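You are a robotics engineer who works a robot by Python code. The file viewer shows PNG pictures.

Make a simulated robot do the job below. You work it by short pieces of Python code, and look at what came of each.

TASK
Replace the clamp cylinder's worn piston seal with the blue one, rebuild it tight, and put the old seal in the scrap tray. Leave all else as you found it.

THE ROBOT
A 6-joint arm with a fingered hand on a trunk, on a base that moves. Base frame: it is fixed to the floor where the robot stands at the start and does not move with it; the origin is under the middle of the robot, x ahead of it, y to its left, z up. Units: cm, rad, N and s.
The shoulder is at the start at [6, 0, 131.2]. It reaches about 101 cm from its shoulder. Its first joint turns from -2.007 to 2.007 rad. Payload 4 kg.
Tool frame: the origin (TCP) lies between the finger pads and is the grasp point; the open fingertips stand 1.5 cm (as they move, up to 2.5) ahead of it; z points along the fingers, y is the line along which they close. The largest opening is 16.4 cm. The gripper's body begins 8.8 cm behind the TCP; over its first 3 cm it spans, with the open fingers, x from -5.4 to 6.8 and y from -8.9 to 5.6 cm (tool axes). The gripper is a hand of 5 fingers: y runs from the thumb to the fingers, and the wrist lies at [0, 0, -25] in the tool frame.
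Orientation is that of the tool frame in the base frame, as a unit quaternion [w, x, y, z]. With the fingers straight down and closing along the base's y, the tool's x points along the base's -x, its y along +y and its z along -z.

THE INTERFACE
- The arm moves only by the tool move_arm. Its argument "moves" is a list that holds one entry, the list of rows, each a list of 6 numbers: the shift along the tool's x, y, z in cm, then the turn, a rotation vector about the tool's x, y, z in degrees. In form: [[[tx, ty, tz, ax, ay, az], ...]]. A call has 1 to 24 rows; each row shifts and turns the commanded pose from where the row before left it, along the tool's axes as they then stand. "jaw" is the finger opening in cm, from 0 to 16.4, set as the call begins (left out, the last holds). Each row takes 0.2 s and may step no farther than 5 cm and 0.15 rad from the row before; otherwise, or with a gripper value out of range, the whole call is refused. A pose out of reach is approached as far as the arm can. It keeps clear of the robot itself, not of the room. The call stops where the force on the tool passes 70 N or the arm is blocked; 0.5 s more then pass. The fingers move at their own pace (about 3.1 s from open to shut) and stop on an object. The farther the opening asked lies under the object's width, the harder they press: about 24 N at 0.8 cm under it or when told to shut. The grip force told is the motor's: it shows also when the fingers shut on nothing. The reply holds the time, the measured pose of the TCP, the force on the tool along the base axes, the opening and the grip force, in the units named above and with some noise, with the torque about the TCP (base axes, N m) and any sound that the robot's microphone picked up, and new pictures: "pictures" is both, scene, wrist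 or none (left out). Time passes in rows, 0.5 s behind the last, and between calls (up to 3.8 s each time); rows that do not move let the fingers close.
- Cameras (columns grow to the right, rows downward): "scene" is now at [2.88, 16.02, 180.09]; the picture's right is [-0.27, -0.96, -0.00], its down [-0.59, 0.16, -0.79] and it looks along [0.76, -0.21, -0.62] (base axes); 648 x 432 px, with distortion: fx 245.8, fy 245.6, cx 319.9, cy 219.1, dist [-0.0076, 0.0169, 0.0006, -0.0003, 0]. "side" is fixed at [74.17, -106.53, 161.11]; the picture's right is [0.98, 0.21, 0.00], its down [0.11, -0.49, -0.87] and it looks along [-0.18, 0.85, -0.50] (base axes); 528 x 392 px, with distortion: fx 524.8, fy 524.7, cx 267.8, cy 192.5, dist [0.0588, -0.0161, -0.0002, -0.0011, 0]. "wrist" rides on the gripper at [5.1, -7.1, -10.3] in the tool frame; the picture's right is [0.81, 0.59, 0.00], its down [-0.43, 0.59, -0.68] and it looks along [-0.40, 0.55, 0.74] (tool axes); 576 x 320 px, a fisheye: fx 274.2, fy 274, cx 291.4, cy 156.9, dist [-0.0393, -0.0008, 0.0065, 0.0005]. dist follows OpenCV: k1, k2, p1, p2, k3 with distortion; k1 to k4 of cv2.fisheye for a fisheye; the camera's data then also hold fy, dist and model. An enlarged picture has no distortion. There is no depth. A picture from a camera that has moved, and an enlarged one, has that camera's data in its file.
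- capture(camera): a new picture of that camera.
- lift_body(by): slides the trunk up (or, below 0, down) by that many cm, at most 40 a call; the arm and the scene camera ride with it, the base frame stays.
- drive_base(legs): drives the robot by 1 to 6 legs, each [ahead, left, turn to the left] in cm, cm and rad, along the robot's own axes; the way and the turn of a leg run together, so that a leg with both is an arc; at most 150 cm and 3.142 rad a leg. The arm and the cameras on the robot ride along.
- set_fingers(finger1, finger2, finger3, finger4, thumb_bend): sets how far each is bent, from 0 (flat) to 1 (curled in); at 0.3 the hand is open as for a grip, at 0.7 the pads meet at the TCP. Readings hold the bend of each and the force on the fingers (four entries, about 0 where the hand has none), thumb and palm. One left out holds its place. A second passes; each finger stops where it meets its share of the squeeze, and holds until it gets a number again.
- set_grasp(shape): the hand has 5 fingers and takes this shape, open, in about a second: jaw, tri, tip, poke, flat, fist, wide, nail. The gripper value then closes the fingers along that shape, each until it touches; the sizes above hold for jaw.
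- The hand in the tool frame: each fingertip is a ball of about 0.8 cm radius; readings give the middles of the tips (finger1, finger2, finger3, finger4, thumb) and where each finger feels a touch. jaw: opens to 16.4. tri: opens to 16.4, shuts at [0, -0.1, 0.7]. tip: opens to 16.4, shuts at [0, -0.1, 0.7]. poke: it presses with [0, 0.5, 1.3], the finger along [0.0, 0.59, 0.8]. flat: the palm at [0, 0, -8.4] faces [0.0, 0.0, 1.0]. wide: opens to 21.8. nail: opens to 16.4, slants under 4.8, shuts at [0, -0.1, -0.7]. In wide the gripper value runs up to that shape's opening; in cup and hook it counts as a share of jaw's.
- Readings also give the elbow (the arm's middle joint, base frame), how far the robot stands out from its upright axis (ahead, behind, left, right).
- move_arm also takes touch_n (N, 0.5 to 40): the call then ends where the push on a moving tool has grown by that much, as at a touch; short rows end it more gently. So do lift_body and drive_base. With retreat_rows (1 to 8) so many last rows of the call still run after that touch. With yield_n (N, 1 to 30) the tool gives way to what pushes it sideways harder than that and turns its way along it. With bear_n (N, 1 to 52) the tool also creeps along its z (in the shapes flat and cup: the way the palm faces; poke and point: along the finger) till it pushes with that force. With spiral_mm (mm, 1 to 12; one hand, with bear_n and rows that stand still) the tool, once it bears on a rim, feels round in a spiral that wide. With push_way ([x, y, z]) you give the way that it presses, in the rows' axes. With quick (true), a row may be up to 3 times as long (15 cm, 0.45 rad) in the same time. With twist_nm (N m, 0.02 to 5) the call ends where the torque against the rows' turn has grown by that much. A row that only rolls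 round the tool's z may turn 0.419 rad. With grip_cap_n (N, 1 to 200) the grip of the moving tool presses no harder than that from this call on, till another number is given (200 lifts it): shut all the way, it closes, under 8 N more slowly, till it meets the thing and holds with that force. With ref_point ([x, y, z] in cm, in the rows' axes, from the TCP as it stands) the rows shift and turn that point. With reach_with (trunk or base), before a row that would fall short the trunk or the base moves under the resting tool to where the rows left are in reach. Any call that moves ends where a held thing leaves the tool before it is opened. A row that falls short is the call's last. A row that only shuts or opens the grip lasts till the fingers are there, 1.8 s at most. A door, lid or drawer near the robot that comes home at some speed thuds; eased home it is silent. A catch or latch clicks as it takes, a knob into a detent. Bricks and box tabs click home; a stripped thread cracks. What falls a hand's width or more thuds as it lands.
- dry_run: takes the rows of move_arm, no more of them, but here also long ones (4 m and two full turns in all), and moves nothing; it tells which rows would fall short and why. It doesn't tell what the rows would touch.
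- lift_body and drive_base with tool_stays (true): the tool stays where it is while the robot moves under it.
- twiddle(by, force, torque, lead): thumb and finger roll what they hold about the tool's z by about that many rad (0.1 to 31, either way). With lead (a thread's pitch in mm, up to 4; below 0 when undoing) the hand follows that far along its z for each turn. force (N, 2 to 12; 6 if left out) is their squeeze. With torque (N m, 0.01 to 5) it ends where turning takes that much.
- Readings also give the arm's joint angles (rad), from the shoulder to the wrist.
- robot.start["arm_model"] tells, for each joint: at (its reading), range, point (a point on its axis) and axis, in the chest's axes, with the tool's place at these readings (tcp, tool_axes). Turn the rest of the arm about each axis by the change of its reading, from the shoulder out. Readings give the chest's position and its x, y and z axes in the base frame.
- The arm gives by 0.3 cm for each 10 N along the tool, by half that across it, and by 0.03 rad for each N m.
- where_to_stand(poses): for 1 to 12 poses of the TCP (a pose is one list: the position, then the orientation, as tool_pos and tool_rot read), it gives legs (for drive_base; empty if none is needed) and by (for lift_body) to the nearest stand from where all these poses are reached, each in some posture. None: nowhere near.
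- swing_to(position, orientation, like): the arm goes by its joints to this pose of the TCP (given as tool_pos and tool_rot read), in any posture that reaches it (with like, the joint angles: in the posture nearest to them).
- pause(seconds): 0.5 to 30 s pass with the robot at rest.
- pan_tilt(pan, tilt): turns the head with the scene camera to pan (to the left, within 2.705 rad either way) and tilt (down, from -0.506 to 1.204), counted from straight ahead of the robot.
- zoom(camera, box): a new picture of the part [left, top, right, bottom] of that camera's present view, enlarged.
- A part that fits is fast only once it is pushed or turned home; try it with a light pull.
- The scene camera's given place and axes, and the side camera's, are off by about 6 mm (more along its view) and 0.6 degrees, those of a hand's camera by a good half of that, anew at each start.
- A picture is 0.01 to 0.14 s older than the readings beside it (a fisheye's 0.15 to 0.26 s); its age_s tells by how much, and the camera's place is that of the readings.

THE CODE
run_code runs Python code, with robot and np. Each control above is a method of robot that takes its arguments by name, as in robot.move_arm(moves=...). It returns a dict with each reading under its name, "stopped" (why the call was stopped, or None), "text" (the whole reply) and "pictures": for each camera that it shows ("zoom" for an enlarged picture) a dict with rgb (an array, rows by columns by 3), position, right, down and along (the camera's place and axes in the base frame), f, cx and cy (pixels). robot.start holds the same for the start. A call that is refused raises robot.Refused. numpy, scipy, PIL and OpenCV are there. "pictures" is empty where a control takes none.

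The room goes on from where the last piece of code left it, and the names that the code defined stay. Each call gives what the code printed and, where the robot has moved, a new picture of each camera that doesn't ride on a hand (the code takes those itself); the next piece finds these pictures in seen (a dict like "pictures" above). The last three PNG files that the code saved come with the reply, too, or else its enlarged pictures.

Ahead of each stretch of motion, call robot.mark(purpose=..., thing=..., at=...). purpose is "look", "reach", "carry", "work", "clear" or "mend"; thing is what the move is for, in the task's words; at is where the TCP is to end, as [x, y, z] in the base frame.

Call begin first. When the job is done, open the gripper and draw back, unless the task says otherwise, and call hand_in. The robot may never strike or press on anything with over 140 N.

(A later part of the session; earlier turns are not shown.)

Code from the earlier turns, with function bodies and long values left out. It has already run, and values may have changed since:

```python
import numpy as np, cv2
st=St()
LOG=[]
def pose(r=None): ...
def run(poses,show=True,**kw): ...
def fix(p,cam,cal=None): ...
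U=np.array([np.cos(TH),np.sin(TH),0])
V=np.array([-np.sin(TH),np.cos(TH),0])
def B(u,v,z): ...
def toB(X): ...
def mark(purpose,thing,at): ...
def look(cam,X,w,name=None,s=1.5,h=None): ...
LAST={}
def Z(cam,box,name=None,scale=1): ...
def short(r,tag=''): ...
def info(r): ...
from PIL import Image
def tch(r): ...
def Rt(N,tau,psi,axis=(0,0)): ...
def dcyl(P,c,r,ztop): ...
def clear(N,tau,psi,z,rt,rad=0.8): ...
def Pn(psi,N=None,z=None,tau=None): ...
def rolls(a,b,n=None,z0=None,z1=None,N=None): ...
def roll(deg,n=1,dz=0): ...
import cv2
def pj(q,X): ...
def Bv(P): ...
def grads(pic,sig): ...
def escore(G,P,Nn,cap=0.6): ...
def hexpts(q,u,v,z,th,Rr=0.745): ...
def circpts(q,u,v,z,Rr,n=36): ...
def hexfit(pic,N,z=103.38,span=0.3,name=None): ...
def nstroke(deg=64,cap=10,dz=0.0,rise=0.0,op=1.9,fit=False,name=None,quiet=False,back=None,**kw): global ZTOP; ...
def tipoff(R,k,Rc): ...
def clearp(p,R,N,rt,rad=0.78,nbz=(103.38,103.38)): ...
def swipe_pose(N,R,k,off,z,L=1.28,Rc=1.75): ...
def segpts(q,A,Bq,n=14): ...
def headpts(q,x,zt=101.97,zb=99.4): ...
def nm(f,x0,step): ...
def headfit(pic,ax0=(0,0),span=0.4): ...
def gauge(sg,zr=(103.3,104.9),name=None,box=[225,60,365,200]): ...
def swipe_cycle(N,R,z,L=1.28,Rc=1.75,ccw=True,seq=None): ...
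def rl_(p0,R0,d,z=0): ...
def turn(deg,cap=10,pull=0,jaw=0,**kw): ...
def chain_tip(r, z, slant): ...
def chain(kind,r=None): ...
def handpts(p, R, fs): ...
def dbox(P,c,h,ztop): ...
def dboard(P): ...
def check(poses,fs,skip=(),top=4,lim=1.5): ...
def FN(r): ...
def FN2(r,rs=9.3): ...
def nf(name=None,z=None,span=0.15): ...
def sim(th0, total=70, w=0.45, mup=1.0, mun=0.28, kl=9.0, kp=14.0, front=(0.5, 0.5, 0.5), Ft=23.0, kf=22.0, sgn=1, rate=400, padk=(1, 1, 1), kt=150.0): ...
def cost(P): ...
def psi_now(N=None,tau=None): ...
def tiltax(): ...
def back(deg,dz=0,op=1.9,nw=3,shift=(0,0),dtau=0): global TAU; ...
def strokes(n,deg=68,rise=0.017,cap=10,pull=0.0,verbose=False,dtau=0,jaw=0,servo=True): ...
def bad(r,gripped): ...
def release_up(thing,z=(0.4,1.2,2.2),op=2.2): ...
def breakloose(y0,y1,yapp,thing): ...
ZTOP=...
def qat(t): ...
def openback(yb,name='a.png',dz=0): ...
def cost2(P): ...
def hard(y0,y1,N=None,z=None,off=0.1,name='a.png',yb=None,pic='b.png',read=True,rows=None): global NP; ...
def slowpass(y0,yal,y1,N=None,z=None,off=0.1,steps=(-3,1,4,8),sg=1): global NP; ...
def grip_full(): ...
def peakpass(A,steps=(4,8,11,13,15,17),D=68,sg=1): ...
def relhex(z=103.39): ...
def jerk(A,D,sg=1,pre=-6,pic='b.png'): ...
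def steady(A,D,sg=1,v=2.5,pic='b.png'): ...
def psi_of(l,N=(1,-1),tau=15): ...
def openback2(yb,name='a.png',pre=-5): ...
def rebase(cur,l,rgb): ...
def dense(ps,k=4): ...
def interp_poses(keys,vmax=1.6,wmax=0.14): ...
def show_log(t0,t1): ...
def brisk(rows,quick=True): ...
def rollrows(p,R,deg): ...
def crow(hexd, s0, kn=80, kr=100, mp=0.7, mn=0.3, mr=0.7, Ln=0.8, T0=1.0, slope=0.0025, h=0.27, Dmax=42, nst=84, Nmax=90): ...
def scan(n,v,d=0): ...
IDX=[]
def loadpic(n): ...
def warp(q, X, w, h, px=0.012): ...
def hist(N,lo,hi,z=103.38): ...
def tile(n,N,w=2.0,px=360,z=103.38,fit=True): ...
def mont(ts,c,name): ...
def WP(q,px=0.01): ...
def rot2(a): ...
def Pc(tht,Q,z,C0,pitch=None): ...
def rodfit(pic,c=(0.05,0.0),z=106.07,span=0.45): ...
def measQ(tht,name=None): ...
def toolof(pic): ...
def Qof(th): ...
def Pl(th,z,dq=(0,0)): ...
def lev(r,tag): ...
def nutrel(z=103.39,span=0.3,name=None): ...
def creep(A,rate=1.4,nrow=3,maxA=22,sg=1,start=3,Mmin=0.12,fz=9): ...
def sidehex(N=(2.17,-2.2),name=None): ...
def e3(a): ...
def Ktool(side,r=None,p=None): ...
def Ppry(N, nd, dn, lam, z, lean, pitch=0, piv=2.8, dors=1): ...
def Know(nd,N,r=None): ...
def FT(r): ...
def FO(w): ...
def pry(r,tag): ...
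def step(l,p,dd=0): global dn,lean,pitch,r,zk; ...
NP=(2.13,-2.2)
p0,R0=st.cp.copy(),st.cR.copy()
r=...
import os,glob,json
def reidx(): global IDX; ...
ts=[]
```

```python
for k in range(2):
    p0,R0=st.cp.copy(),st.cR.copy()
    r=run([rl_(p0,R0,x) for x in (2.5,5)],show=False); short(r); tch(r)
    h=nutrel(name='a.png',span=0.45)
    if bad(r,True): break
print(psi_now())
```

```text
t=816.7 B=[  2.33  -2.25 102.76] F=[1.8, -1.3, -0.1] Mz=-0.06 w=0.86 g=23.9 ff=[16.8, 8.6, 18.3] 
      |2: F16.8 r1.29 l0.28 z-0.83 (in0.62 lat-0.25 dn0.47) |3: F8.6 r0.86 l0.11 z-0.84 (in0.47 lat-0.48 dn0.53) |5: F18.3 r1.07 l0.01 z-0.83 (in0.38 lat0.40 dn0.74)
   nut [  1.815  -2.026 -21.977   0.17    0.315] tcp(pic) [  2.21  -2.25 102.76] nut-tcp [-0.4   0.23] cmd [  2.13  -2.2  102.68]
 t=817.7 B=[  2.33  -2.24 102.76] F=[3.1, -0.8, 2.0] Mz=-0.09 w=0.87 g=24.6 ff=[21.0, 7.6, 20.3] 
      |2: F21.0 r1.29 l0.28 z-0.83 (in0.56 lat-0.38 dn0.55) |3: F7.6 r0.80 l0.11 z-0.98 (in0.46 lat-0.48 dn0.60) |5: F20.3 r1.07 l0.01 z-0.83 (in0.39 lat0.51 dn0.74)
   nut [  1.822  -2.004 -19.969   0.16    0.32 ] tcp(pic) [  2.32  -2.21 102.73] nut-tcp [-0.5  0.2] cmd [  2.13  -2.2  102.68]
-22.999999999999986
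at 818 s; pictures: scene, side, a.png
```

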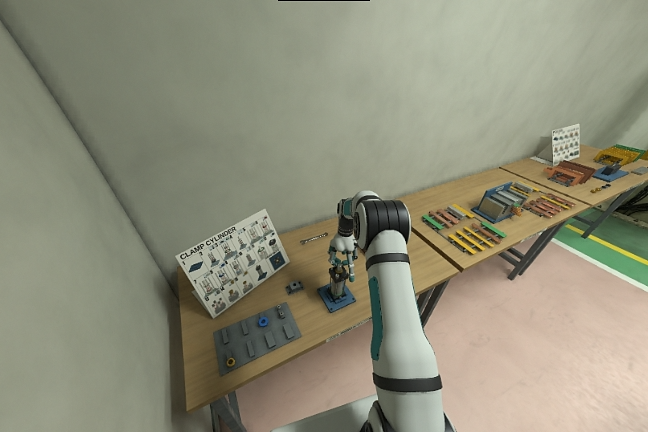

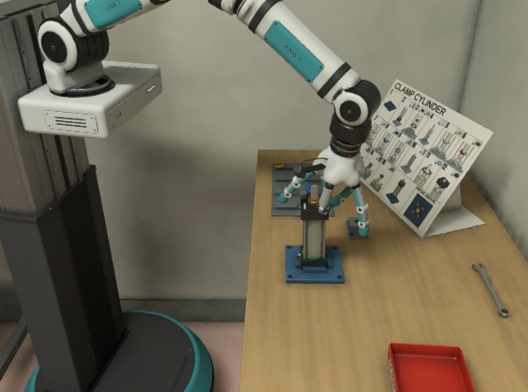

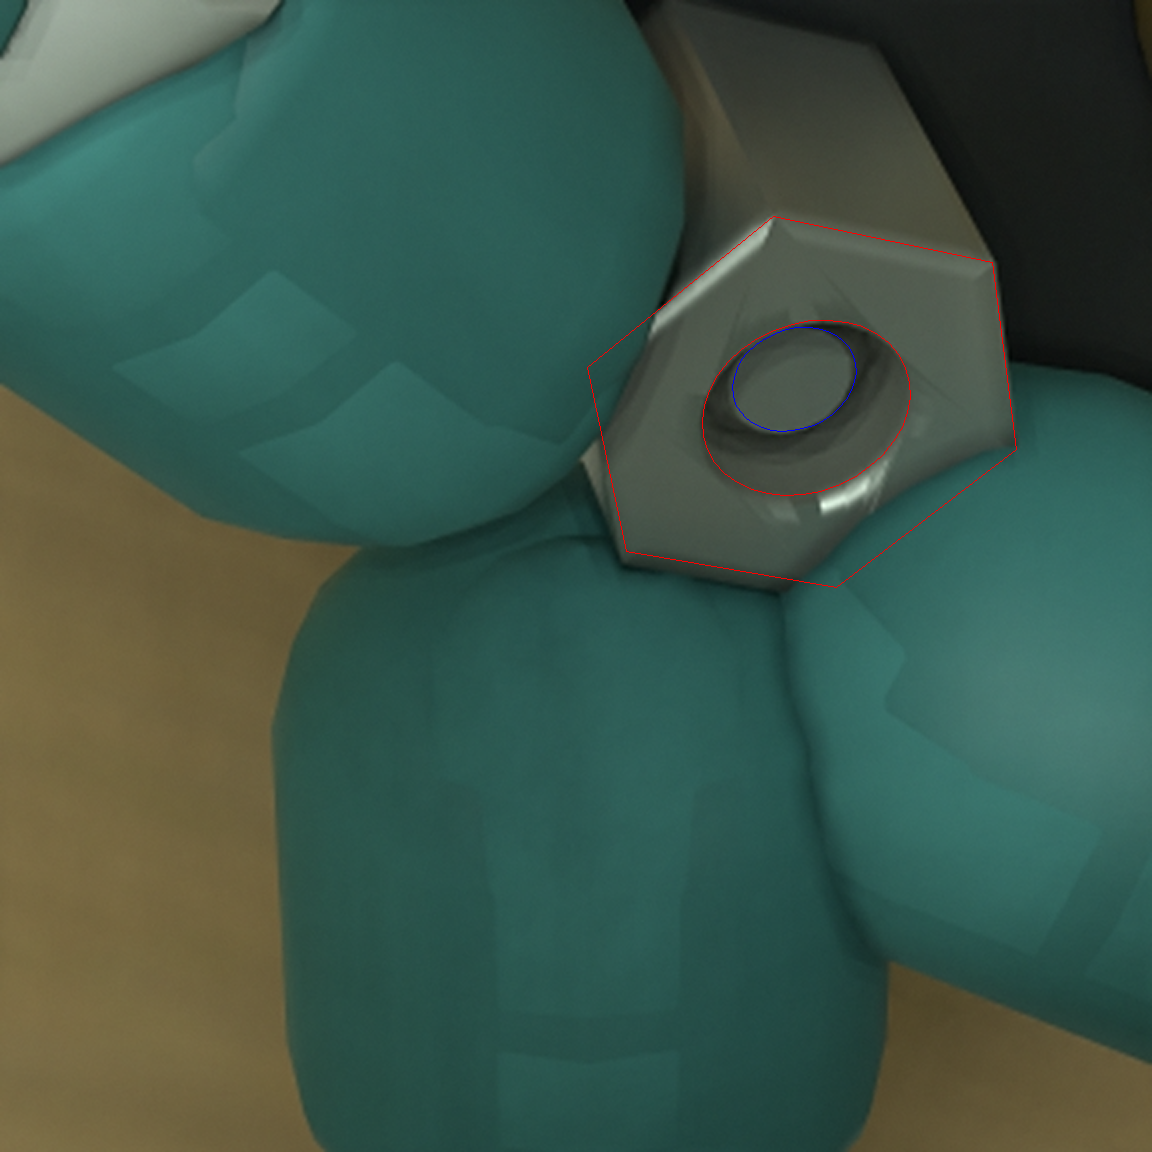

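```python
ts=[]
for n in (823,889,900,966,1049,1054):
    pic=loadpic(n); q=fix(pic,'wrist'); h=hexfit(pic,(2.15,-2.15),103.39,span=0.3)
    xs=np.arange(-0.85,0.85,0.0035); G=np.stack(np.broadcast_arrays(h[0]+xs[None,:],h[1]-xs[:,None],103.39),-1)
    uv=pj(q,Bv(G.reshape(-1,3))).reshape(len(xs),len(xs),2).astype(np.float32)
    im=np.ascontiguousarray(cv2.remap(pic['rgb'],uv[...,0],uv[...,1],cv2.INTER_CUBIC)); im=np.clip((im.astype(float)-40)*1.6,0,255).astype(np.uint8)
    cv2.putText(im,str(n),(5,20),0,0.7,(255,255,0),2); ts.append(im)
mont(ts,3,'a.png')
print([os.path.basename(f) for f in sorted(glob.glob('pics/10[2-4]*.png'))])
for e in LOG[-18:]: print(e['time_s'],e['force'],e['moment'],e['finger forces'][4])
```

```text
['1023_side.png', '1024_zoom.png', '1029_side.png', '102_side.png', '1030_zoom.png', '1031_scene.png', '1031_side.png', '1036_side.png', '1037_zoom.png', '1038_scene.png', '1038_side.png', '1039_side.png', '103_zoom.png', '1040_zoom.png', '1041_zoom.png', '1042_scene.png', '1043_zoom.png', '1044_side.png', '1045_scene.png', '1046_zoom.png', '1049_zoom.png', '104_scene.png']
784.7 [-4.0, -0.4, 7.8] [0.34, 0.78, 0.03] 49.1
785.5 [-2.5, 0.4, 9.8] [0.34, 0.99, 0.16] 60.8
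786.2 [-4.2, 0.4, 10.0] [0.42, 1.14, 0.11] 73.2
787.1 [-6.1, 0.9, 13.4] [0.48, 1.23, 0.1] 82.9
787.9 [-6.6, 1.0, 14.4] [0.62, 1.26, 0.17] 93.0
788.6 [-7.1, 2.0, 14.6] [0.74, 1.28, 0.25] 100.4
789.5 [-5.5, 2.3, 15.5] [0.84, 1.22, 0.33] 104.5
790.4 [-7.3, 2.1, 16.7] [0.98, 1.23, 0.41] 112.9
791.5 [-5.8, 3.8, 14.4] [0.97, 1.03, 0.19] 113.1
792.7 [-3.6, 0.9, 14.8] [0.69, 0.66, 0.36] 79.2
794.0 [0.0, -1.7, 2.3] [0.05, 0.13, 0.13] 0.1
810.7 [-0.5, 0.2, 0.3] [0.02, 0.01, 0.01] 0.0
812.4 [0.1, -0.7, -0.5] [-0.01, 0.0, 0.0] 0.0
813.4 [0.8, 0.8, 0.4] [0.01, 0.01, 0.04] 0.1
814.9 [0.3, 1.1, 1.3] [-0.07, -0.11, -0.11] 19.3
815.9 [1.5, -1.1, 0.5] [-0.04, 0.03, -0.01] 18.7
816.7 [1.8, -1.3, -0.1] [-0.04, -0.02, -0.06] 18.3
817.7 [3.1, -0.8, 2.0] [-0.07, 0.03, -0.09] 20.3
at 818 s; pictures: a.png
```

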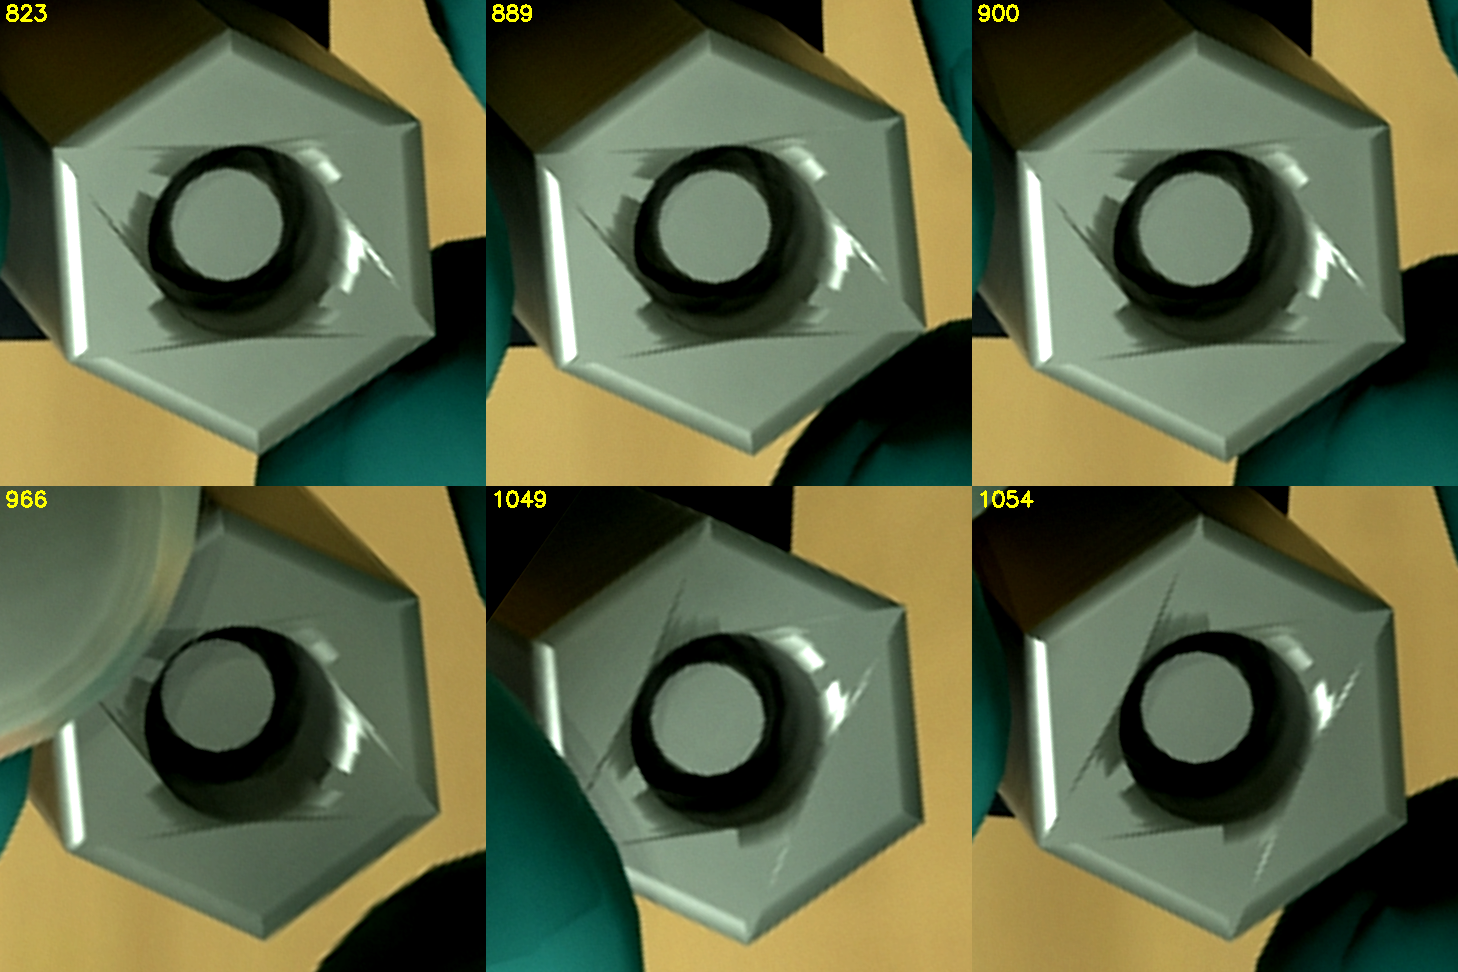

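```python
def topview(pic,h,lab='',z=103.39):
    q=fix(pic,'wrist'); xs=np.arange(-0.85,0.85,0.0035); G=np.stack(np.broadcast_arrays(h[0]+xs[None,:],h[1]-xs[:,None],z),-1)
    uv=pj(q,Bv(G.reshape(-1,3))).reshape(len(xs),len(xs),2).astype(np.float32)
    im=cv2.remap(pic['rgb'],uv[...,0],uv[...,1],cv2.INTER_CUBIC).astype(float); rr=np.hypot(xs[None,:],xs[:,None]); m=np.median(im[(rr>0.45)&(rr<0.55)])
    im=np.ascontiguousarray(np.clip((im-m)*3+128,0,255).astype(np.uint8)); cv2.putText(im,lab,(5,20),0,0.7,(255,255,0),2); return im
reidx(); ts=[]
for n in (753,911,1054,1058)+tuple(x[0] for x in IDX[-2:]):
    pic=loadpic(n); h=hexfit(pic,(2.0,-2.1),103.39,span=0.45); ts.append(topview(pic,h,f'{n} {h[2]:.0f}'))
mont(ts,3,'a.png')
```

```text
at 818 s; pictures: a.png
```

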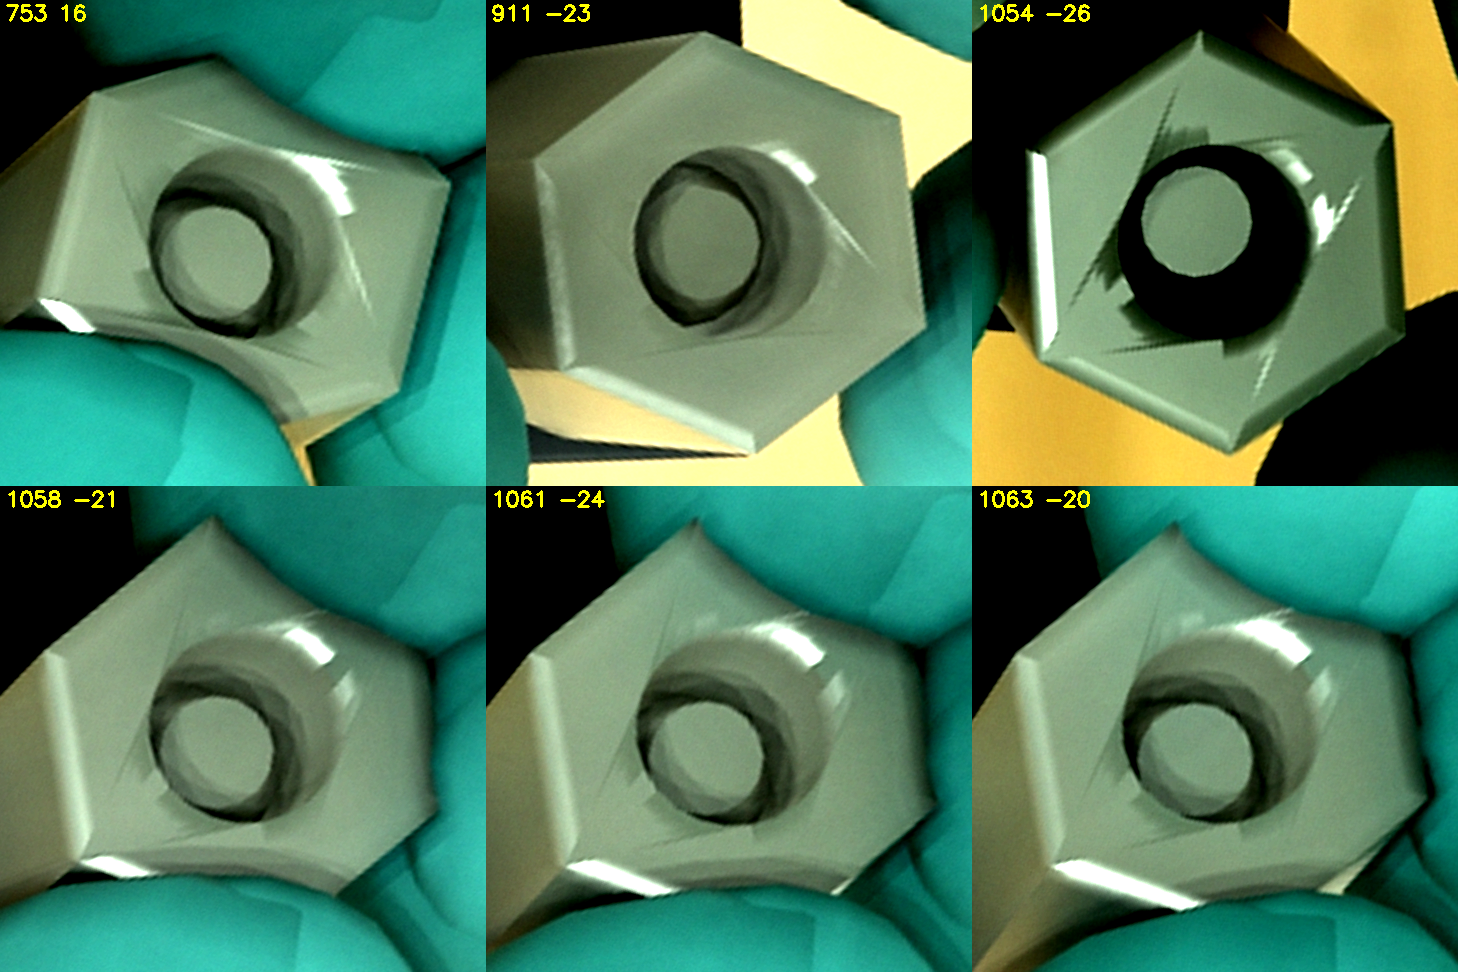

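```python
h=openback(-102,'a.png')
p,R=pose(); print(toB(p))
```

```text
t=820.1 B=[  2.21  -2.18 102.77] F=[0.6, -0.3, -0.1] Mz=-0.02 w=1.99 g=0.1 ff=[0.0, 0.1, 0.0] 
    nut [  2.134  -1.957 -20.564   0.19    0.523]
[  2.209  -2.18  102.77 ]
at 820 s; pictures: scene, side, a.png
```

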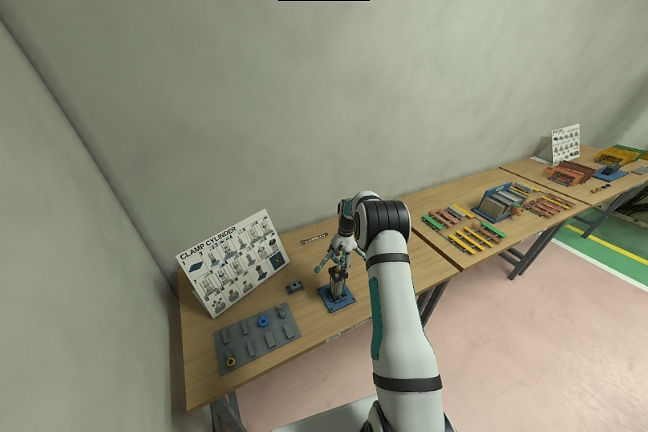

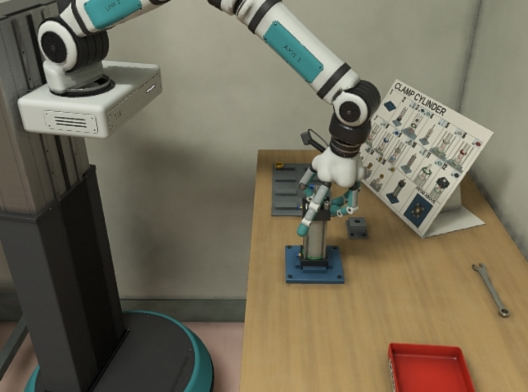

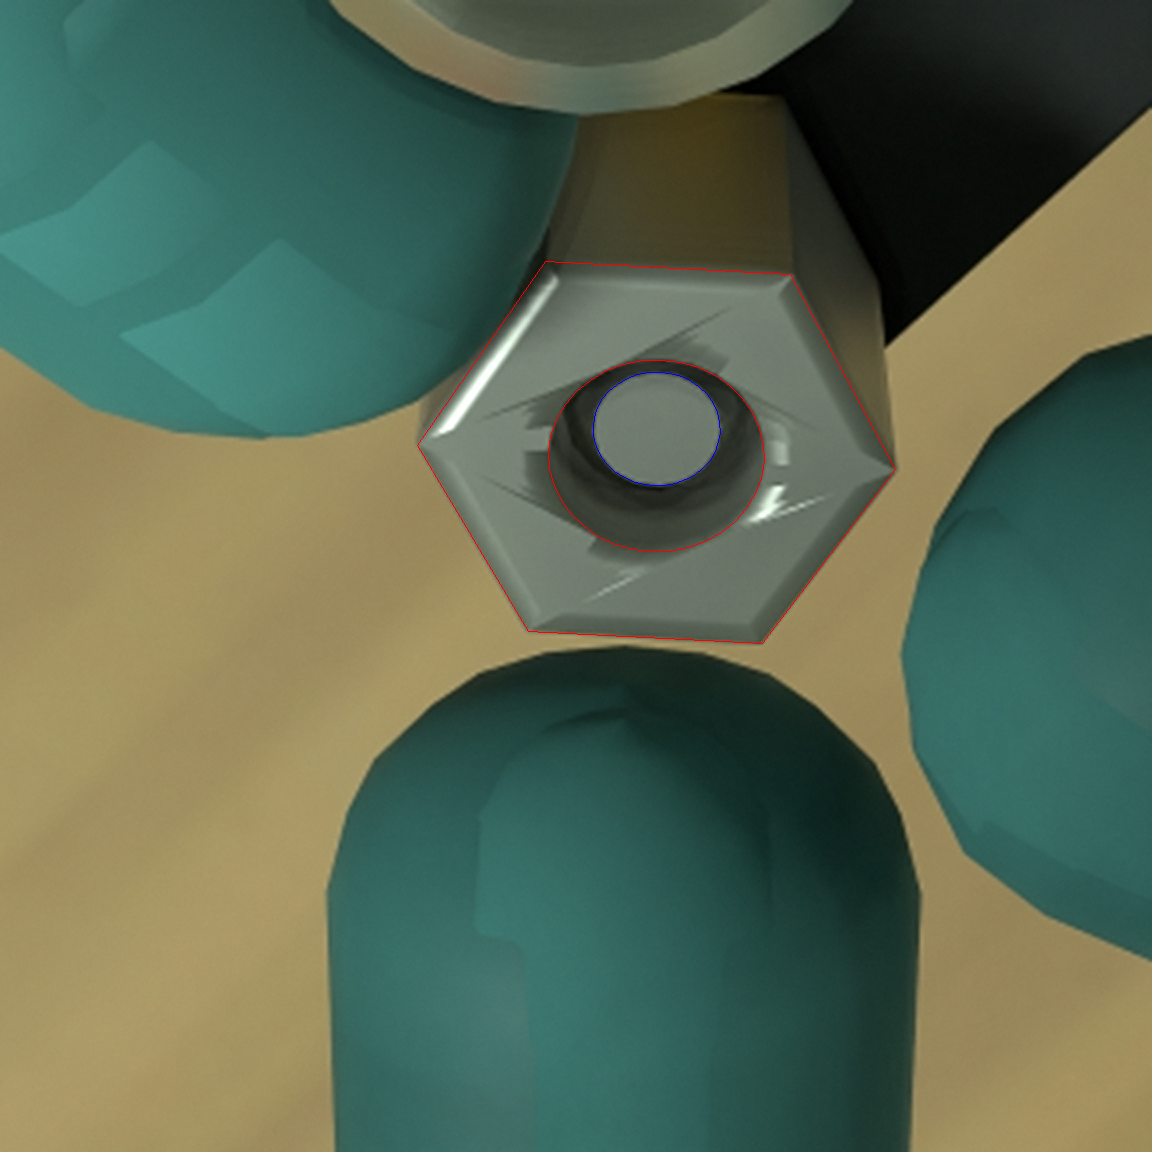

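```python
st.cp=st.cp+0.15*V-0.04*U+[0,0,-0.05]
cp_=st.cp.copy(); st.cp=st.cp-(0.15*V-0.04*U+[0,0,-0.05])
r=run([(cp_,st.cR.copy())],jaw=0,grip_cap_n=200,show=False); short(r); tch(r)
r=creep(21.4,rate=1.4,nrow=3,maxA=16)
h=nutrel(name='a.png',span=0.45); print(psi_now())
```

```text
t=820.9 B=[  2.23  -2.18 102.75] F=[1.6, -0.8, 0.6] Mz=-0.01 w=1.1 g=16.9 ff=[0.8, 2.0, 1.1] 
      |2: F0.8 r1.27 l-0.05 z-0.68 (in0.65 lat0.22 dn0.04) |3: F2.0 r1.16 l0.03 z-0.71 (in0.57 lat-0.22 dn0.43) |5: F1.1 r1.63 l0.01 z-0.74 (in0.69 lat0.13 dn0.08)
grip t=821.6 B=[  2.16  -2.15 102.53] F=[0.8, -1.4, 0.9] Mz=0.0 w=0.99 g=16.5 ff=[10.0, 8.1, 14.1] 
      |2: F10.0 r1.29 l-0.11 z-0.72 (in0.54 lat-0.06 dn0.60) |3: F8.1 r1.20 l-0.08 z-0.78 (in0.51 lat-0.28 dn0.71) |5: F14.1 r1.35 l0.04 z-0.71 (in0.59 lat0.13 dn-0.12)
wound t=822.9 B=[  2.13  -2.23 102.67] F=[2.5, -1.9, -0.3] Mz=-0.14 w=0.89 g=24.1 ff=[12.6, 14.2, 18.1] 
      |2: F12.6 r1.24 l0.17 z-0.66 (in0.42 lat-0.24 dn0.47) |3: F14.2 r1.23 l0.14 z-0.72 (in0.51 lat-0.38 dn0.76) |5: F18.1 r1.15 l0.03 z-0.81 (in0.52 lat0.10 dn0.01)
7.2 t=824.0 B=[  2.13  -2.22 102.68] F=[2.1, -1.5, -0.6] Mz=-0.1 w=0.88 g=23.9 ff=[13.1, 14.3, 18.7] 
      |2: F13.1 r1.24 l0.17 z-0.66 (in0.46 lat-0.21 dn0.41) |3: F14.3 r1.23 l0.14 z-0.72 (in0.52 lat-0.31 dn0.67) |5: F18.7 r1.15 l0.03 z-0.81 (in0.49 lat0.17 dn0.16)
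11.4 t=824.9 B=[  2.12  -2.22 102.68] F=[3.5, -2.4, 0.9] Mz=-0.08 w=0.88 g=23.8 ff=[13.8, 15.1, 18.3] 
      |2: F13.8 r1.24 l0.17 z-0.66 (in0.52 lat-0.28 dn0.45) |3: F15.1 r1.21 l0.03 z-0.63 (in0.47 lat-0.15 dn0.48) |5: F18.3 r1.15 l0.03 z-0.81 (in0.42 lat0.06 dn0.22)
   nut [ 2.357 -1.994 -4.997  0.235  0.293] tcp(pic) [  2.26  -2.01 102.7 ] nut-tcp [0.1  0.01] cmd [  2.09  -2.05 102.63]
-69.19999999999999
at 825 s; pictures: scene, side, a.png
```

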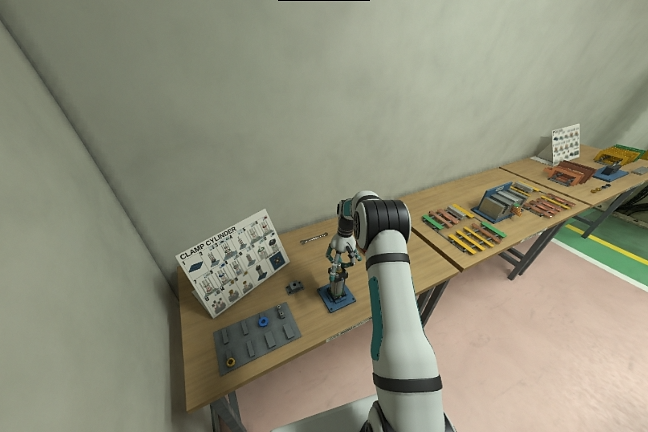

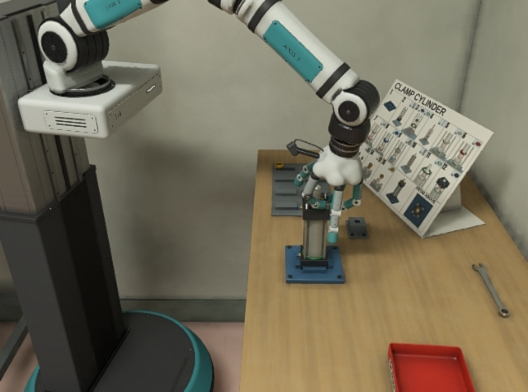

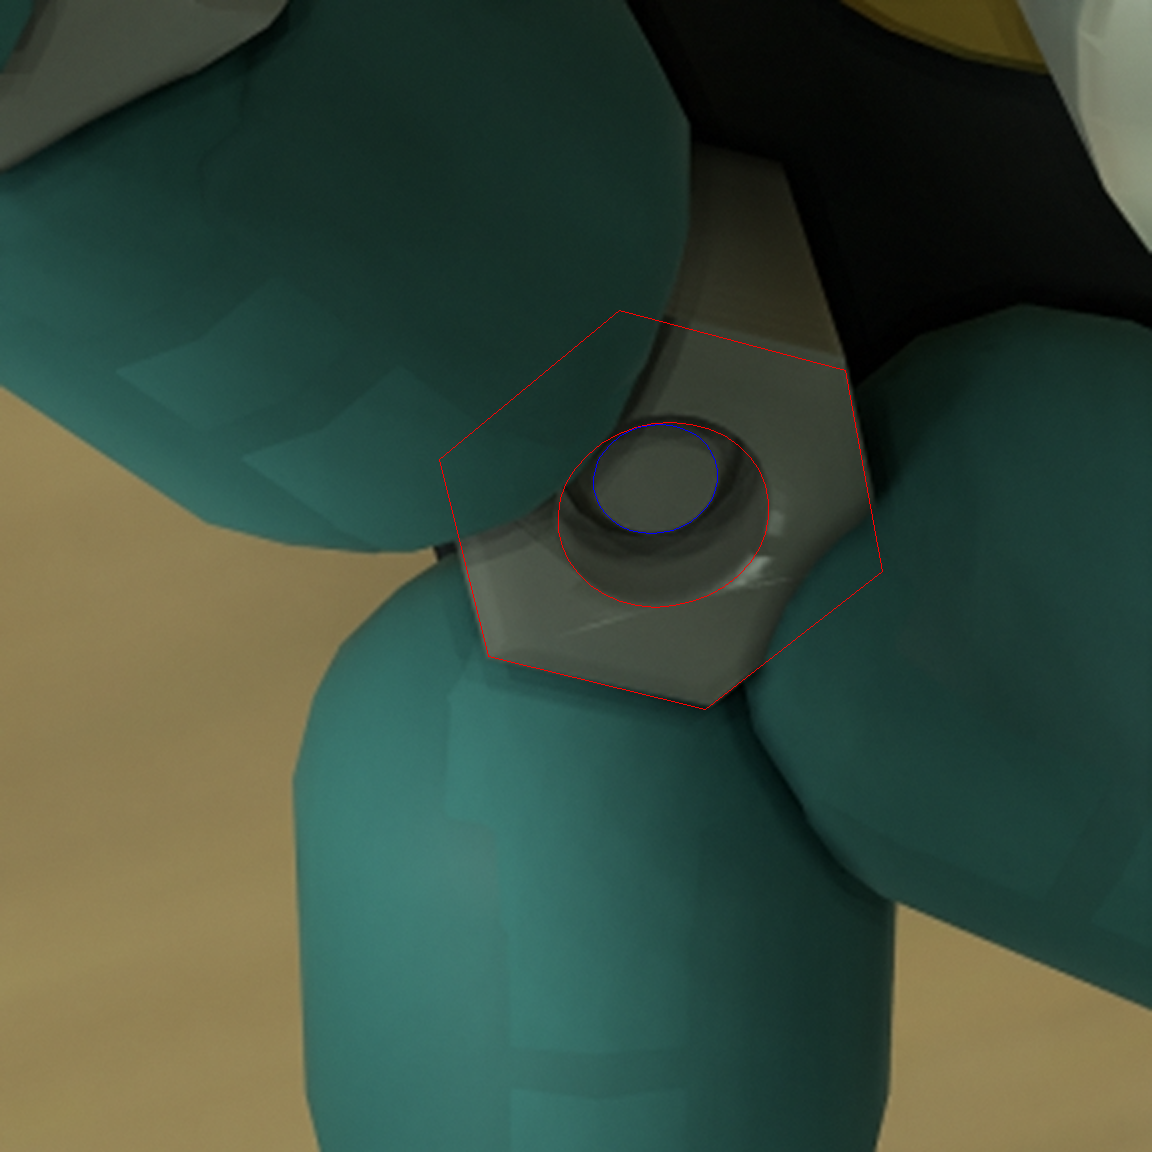

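```python
p0,R0=st.cp.copy(),st.cR.copy(); sh=np.array([0.09,-0.06,0])
r=run([rl_(p0+sh,R0,4),rl_(p0+sh,R0,12),rl_(p0+sh,R0,24),rl_(p0+sh,R0,37)],show=False); short(r); tch(r)
h=openback(-97,'a.png')
pic=LAST['wrist']; Image.fromarray(topview(pic,h)).save('b.png'); print(toB(st.cp),toB(toolof(pic)[0]))
```

```text
t=826.1 B=[  2.28  -2.08 102.56] F=[1.5, 0.9, -0.3] Mz=-0.07 w=0.92 g=23.7 ff=[17.3, 13.5, 19.6] 
      |2: F17.3 r1.27 l0.21 z-0.72 (in0.34 lat-0.19 dn0.17) |3: F13.5 r1.17 l-0.14 z-0.80 (in0.40 lat-0.07 dn0.51) |5: F19.6 r1.24 l0.05 z-0.92 (in0.62 lat0.17 dn0.65)
 t=828.2 B=[  2.27  -2.04 102.59] F=[0.9, -0.3, -0.6] Mz=0.04 w=1.95 g=0.0 ff=[0.0, 0.1, 0.0] 
    nut [ 2.215 -2.09  26.958  0.225  0.475]
[  2.166  -2.127 102.63 ] [  2.174  -2.027 102.704]
at 828 s; pictures: scene, side, a.png, b.png
```

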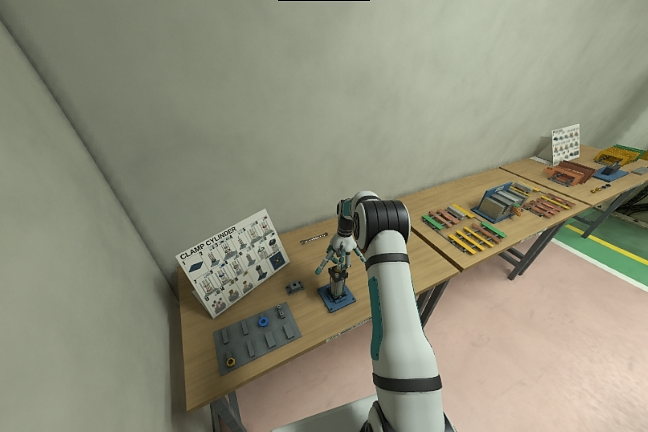

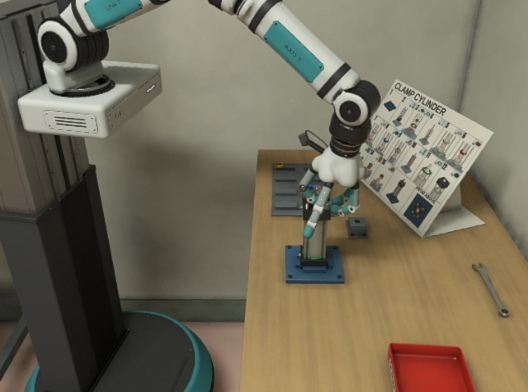

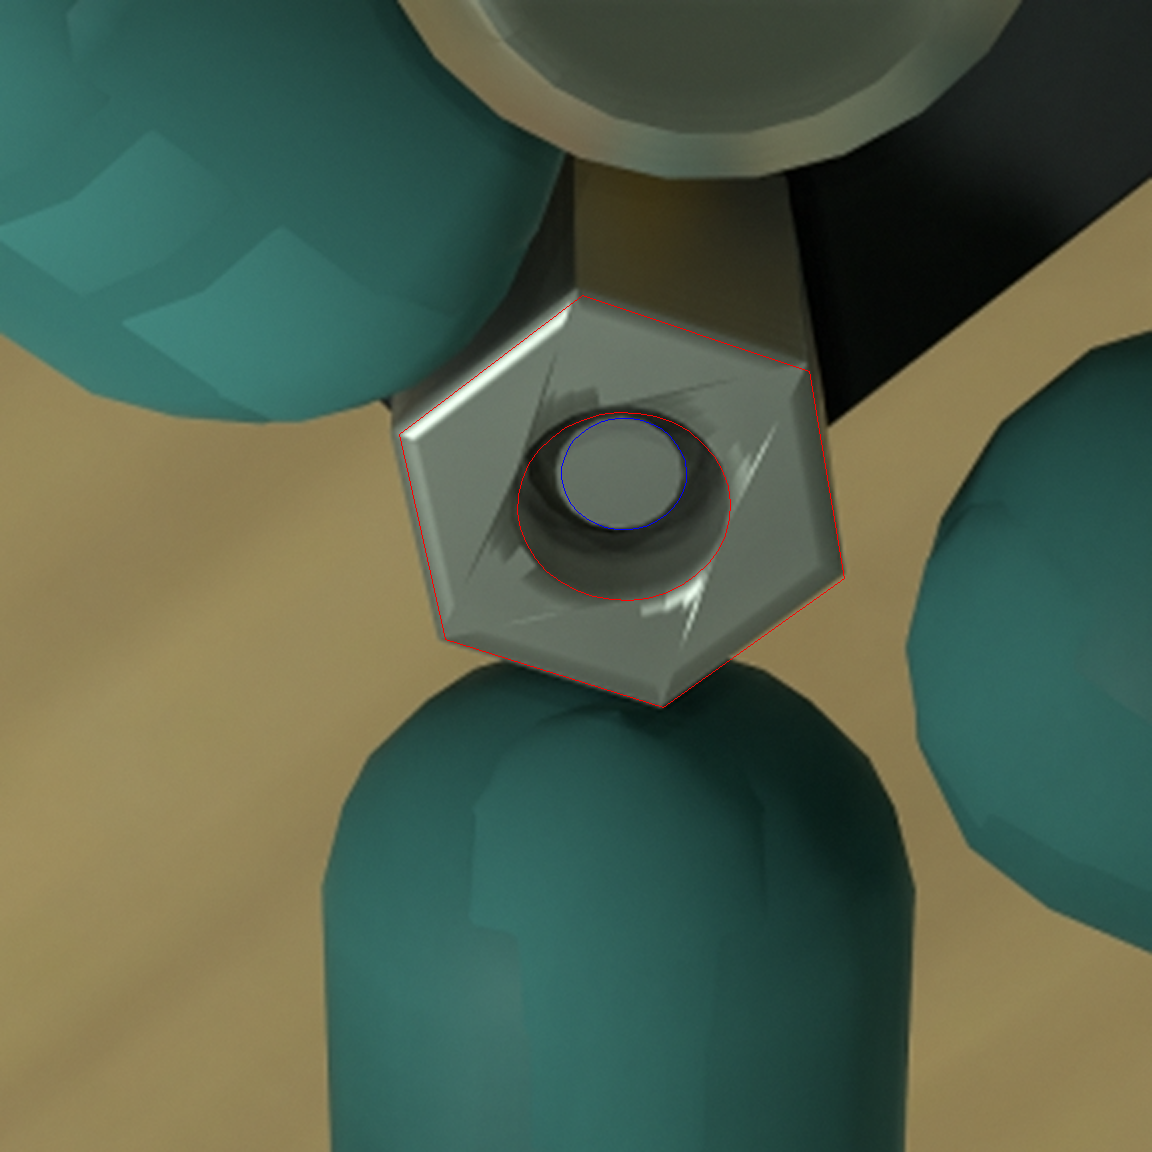

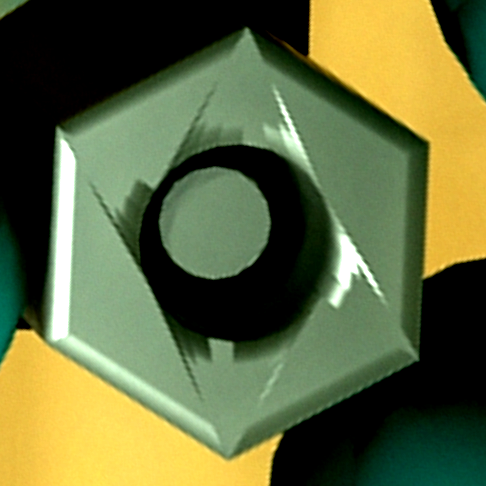

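```python
p0,R0=st.cp.copy(),st.cR.copy()
r=run([rl_(p0,R0,x) for x in (0.5,1,1.5,2,8,16)],jaw=0,grip_cap_n=200,show=False); short(r); tch(r)
if not bad(r,True):
    r=run([rl_(p0,R0,x) for x in (24,40)],show=False); short(r); tch(r)
if not bad(r,True):
    r=run([rl_(p0,R0,x) for x in (53,66)],show=False); short(r); tch(r)
h=openback(-97,None,dz=0.03)
pic=LAST['wrist']; Image.fromarray(topview(pic,h)).save('b.png'); print(toB(st.cp),toB(toolof(pic)[0]))
```

```text
t=829.9 B=[  2.18  -1.99 102.53] F=[-0.6, 1.3, -0.6] Mz=-0.06 w=0.93 g=24.5 ff=[9.6, 12.1, 17.8] 
      |2: F9.6 r1.21 l0.12 z-0.78 (in0.50 lat-0.13 dn0.27) |3: F12.1 r1.33 l0.20 z-0.68 (in0.60 lat-0.21 dn0.65) |5: F17.8 r1.22 l0.05 z-0.74 (in0.45 lat-0.03 dn-0.05)
 t=830.8 B=[  2.18  -1.99 102.53] F=[0.1, 1.6, -0.5] Mz=-0.05 w=0.91 g=23.6 ff=[13.7, 12.3, 20.3] 
      |2: F13.7 r1.31 l0.07 z-0.69 (in0.53 lat-0.11 dn0.14) |3: F12.3 r1.28 l0.08 z-0.67 (in0.46 lat-0.14 dn0.52) |5: F20.3 r1.22 l0.01 z-0.78 (in0.55 lat-0.04 dn0.08)
 t=831.7 B=[  2.18  -2.03 102.56] F=[-0.6, 2.0, 0.2] Mz=-0.06 w=0.83 g=24.1 ff=[14.8, 12.0, 21.1] 
      |2: F14.8 r1.27 l0.26 z-0.69 (in0.39 lat-0.23 dn0.01) |3: F12.0 r1.28 l0.08 z-0.67 (in0.52 lat-0.21 dn0.52) |5: F21.1 r1.13 l0.06 z-0.80 (in0.53 lat0.01 dn0.51)
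 t=833.8 B=[  2.22  -2.16 102.76] F=[0.9, -0.8, -1.1] Mz=-0.01 w=1.92 g=0.1 ff=[0.1, 0.0, 0.0] 
    nut [ 2.154 -2.006 29.372  0.21   0.512]
[  2.166  -2.127 102.66 ] [  2.145  -2.055 102.668]
at 834 s; pictures: scene, side, b.png
```

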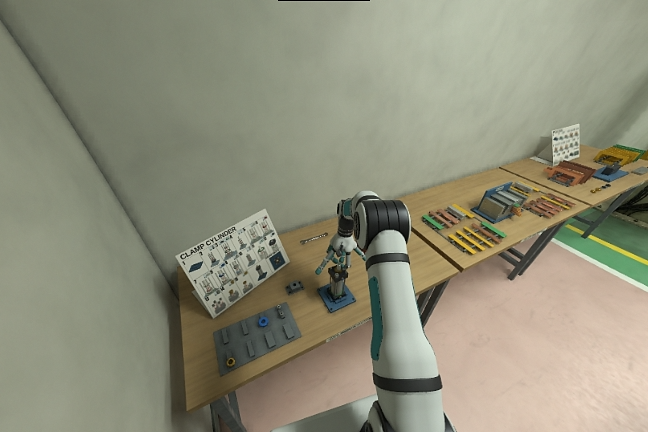

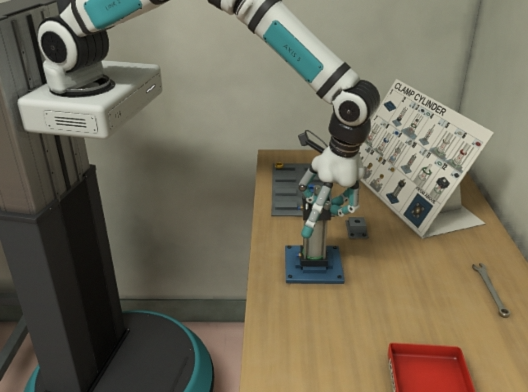

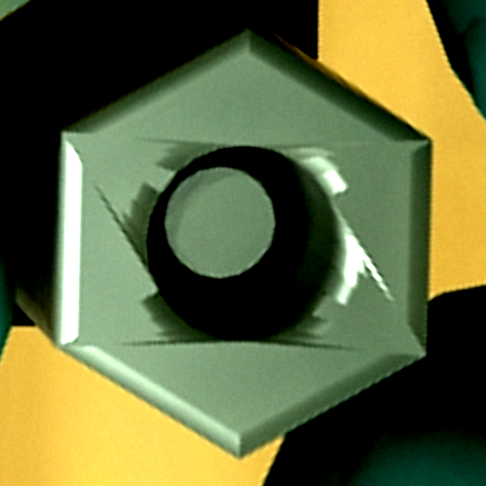

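```python
print(strokes(4,deg=67,rise=0.017,cap=14,dtau=-0.15,verbose=True))
h=nf(None,z=103.51,span=0.225); Image.fromarray(topview(LAST['wrist'],h,z=103.51)).save('b.png')
```

```text
turn t=835.3 B=[  2.27  -2.2  102.73] F=[2.2, -0.9, -0.7] Mz=-0.05 w=0.89 g=14.2 ff=[8.6, 6.6, 11.8] 
turn t=838.5 B=[  2.38  -2.14 102.77] F=[1.8, -0.5, 0.3] Mz=0.01 w=0.91 g=13.4 ff=[9.2, 6.3, 11.0] 
turn t=841.7 B=[  2.39  -2.14 102.8 ] F=[2.8, -1.1, -0.1] Mz=-0.05 w=0.96 g=14.4 ff=[9.3, 6.4, 11.7] 
turn t=845.0 B=[  2.36  -2.06 102.84] F=[2.2, 0.4, 0.9] Mz=-0.06 w=1.03 g=14.0 ff=[9.8, 6.6, 10.9] 
 4 strokes, t=846.8 Mz mean -0.037 F mean [ 2.2 -0.5  0.1] cp [  2.27  -2.17 102.73] tau 11.4
ok
    nut [  2.082  -2.136 -14.633   0.225   0.49 ]
at 847 s; pictures: scene, side, b.png
```

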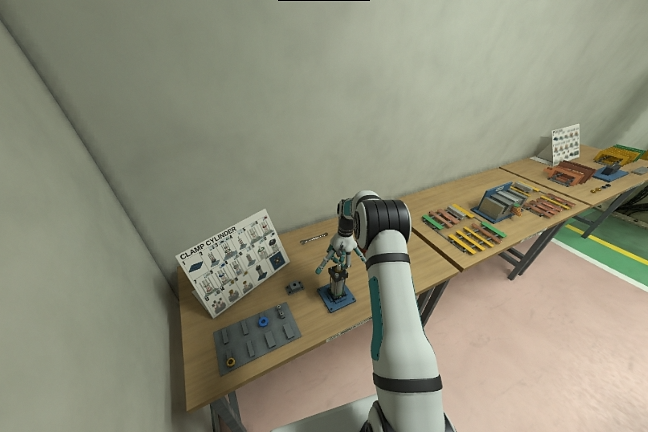

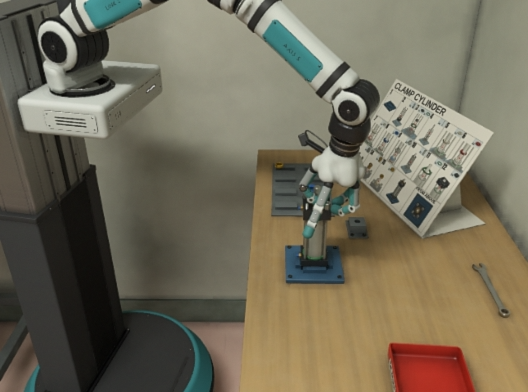

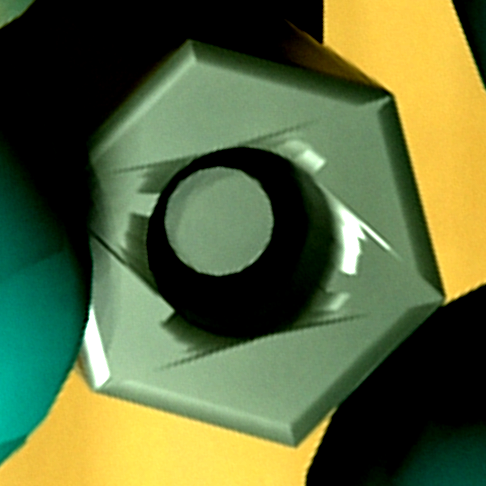

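```python
def firm(deg=67,dz=0.017,z=None,cap=200,dtau=0,verbose=True):
    sg=np.sign(deg); p0,R0=st.cp.copy(),st.cR.copy()
    r=run([rl_(p0,R0,sg*x) for x in (0.5,1,1.5,2)]+[rl_(p0,R0,sg*2+(deg-sg*2)*k/3) for k in (1,2,3)],jaw=0,grip_cap_n=cap,show=False)
    if verbose: short(r,'turn'); tch(r)
    if bad(r,True): print('!!'); return None
    f=np.array(r['force']); sh=0.012*np.array([f@U,f@V])
    r=back(-deg,dz=dz*sg,dtau=dtau,shift=sh)
    if bad(r,False): short(r,'!! back'); tch(r); return None
    c=Z('wrist',[255,115,325,185],None,1); h=hexfit(c,NP,z or ZTOP,span=0.225); print('    nut',h,'nut-tcp',(h[:2]-toB(toolof(c)[0])[:2]).round(2)); st.tv=topview(c,h,f'{h[2]:.0f} d{h[3]:.3f}',z or ZTOP); return h
print(psi_now(),toB(st.cp))
p1=st.cp-0.1*U+0.03*V; r=None
st.cp0=st.cp.copy()
ts=[]
# small re-centring rides on the first closing row
p0,R0=st.cp.copy(),st.cR.copy()
r=run([rl_(p1,R0,x) for x in (0.5,1,1.5,2,23,45,67)],jaw=0,grip_cap_n=200,show=False); short(r); tch(r)
r=back(-67,dz=0.01); h=nf(None,z=103.46,span=0.225); ts.append(topview(LAST['wrist'],h,f'{h[2]:.0f}',z=103.46))
h=firm(z=103.48)
if h is not None: ts.append(st.tv)
ps=look('side',B(0,0,101.5),9,'a.png',1.2)
mont(ts,2,'b.png')
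```

```text
-97.00000000000001 [  2.267  -2.173 102.728]
 t=849.4 B=[  2.19  -2.22 102.78] F=[-0.2, -1.6, 0.3] Mz=-0.01 w=0.91 g=24.5 ff=[11.8, 11.6, 22.1] 
      |2: F11.8 r1.24 l0.13 z-0.71 (in0.38 lat-0.18 dn0.03) |3: F11.6 r1.19 l0.11 z-0.76 (in0.53 lat-0.21 dn0.67) |5: F22.1 r1.23 l0.01 z-0.80 (in0.57 lat0.14 dn0.63)
    nut [  2.235  -2.016 -17.519   0.24    0.541]
turn t=853.1 B=[  2.3   -2.11 102.82] F=[-2.1, -2.0, 0.5] Mz=-0.02 w=0.92 g=23.5 ff=[12.7, 12.2, 22.7] 
      |2: F12.7 r1.30 l0.25 z-0.71 (in0.50 lat-0.25 dn0.02) |3: F12.2 r1.33 l0.12 z-0.72 (in0.57 lat-0.17 dn0.66) |5: F22.7 r1.16 l0.01 z-0.85 (in0.52 lat0.21 dn0.65)
    nut [  2.337  -1.966 -19.608   0.25    0.513] nut-tcp [ 0.01 -0.09]
at 855 s; pictures: scene, side, a.png, b.png
```

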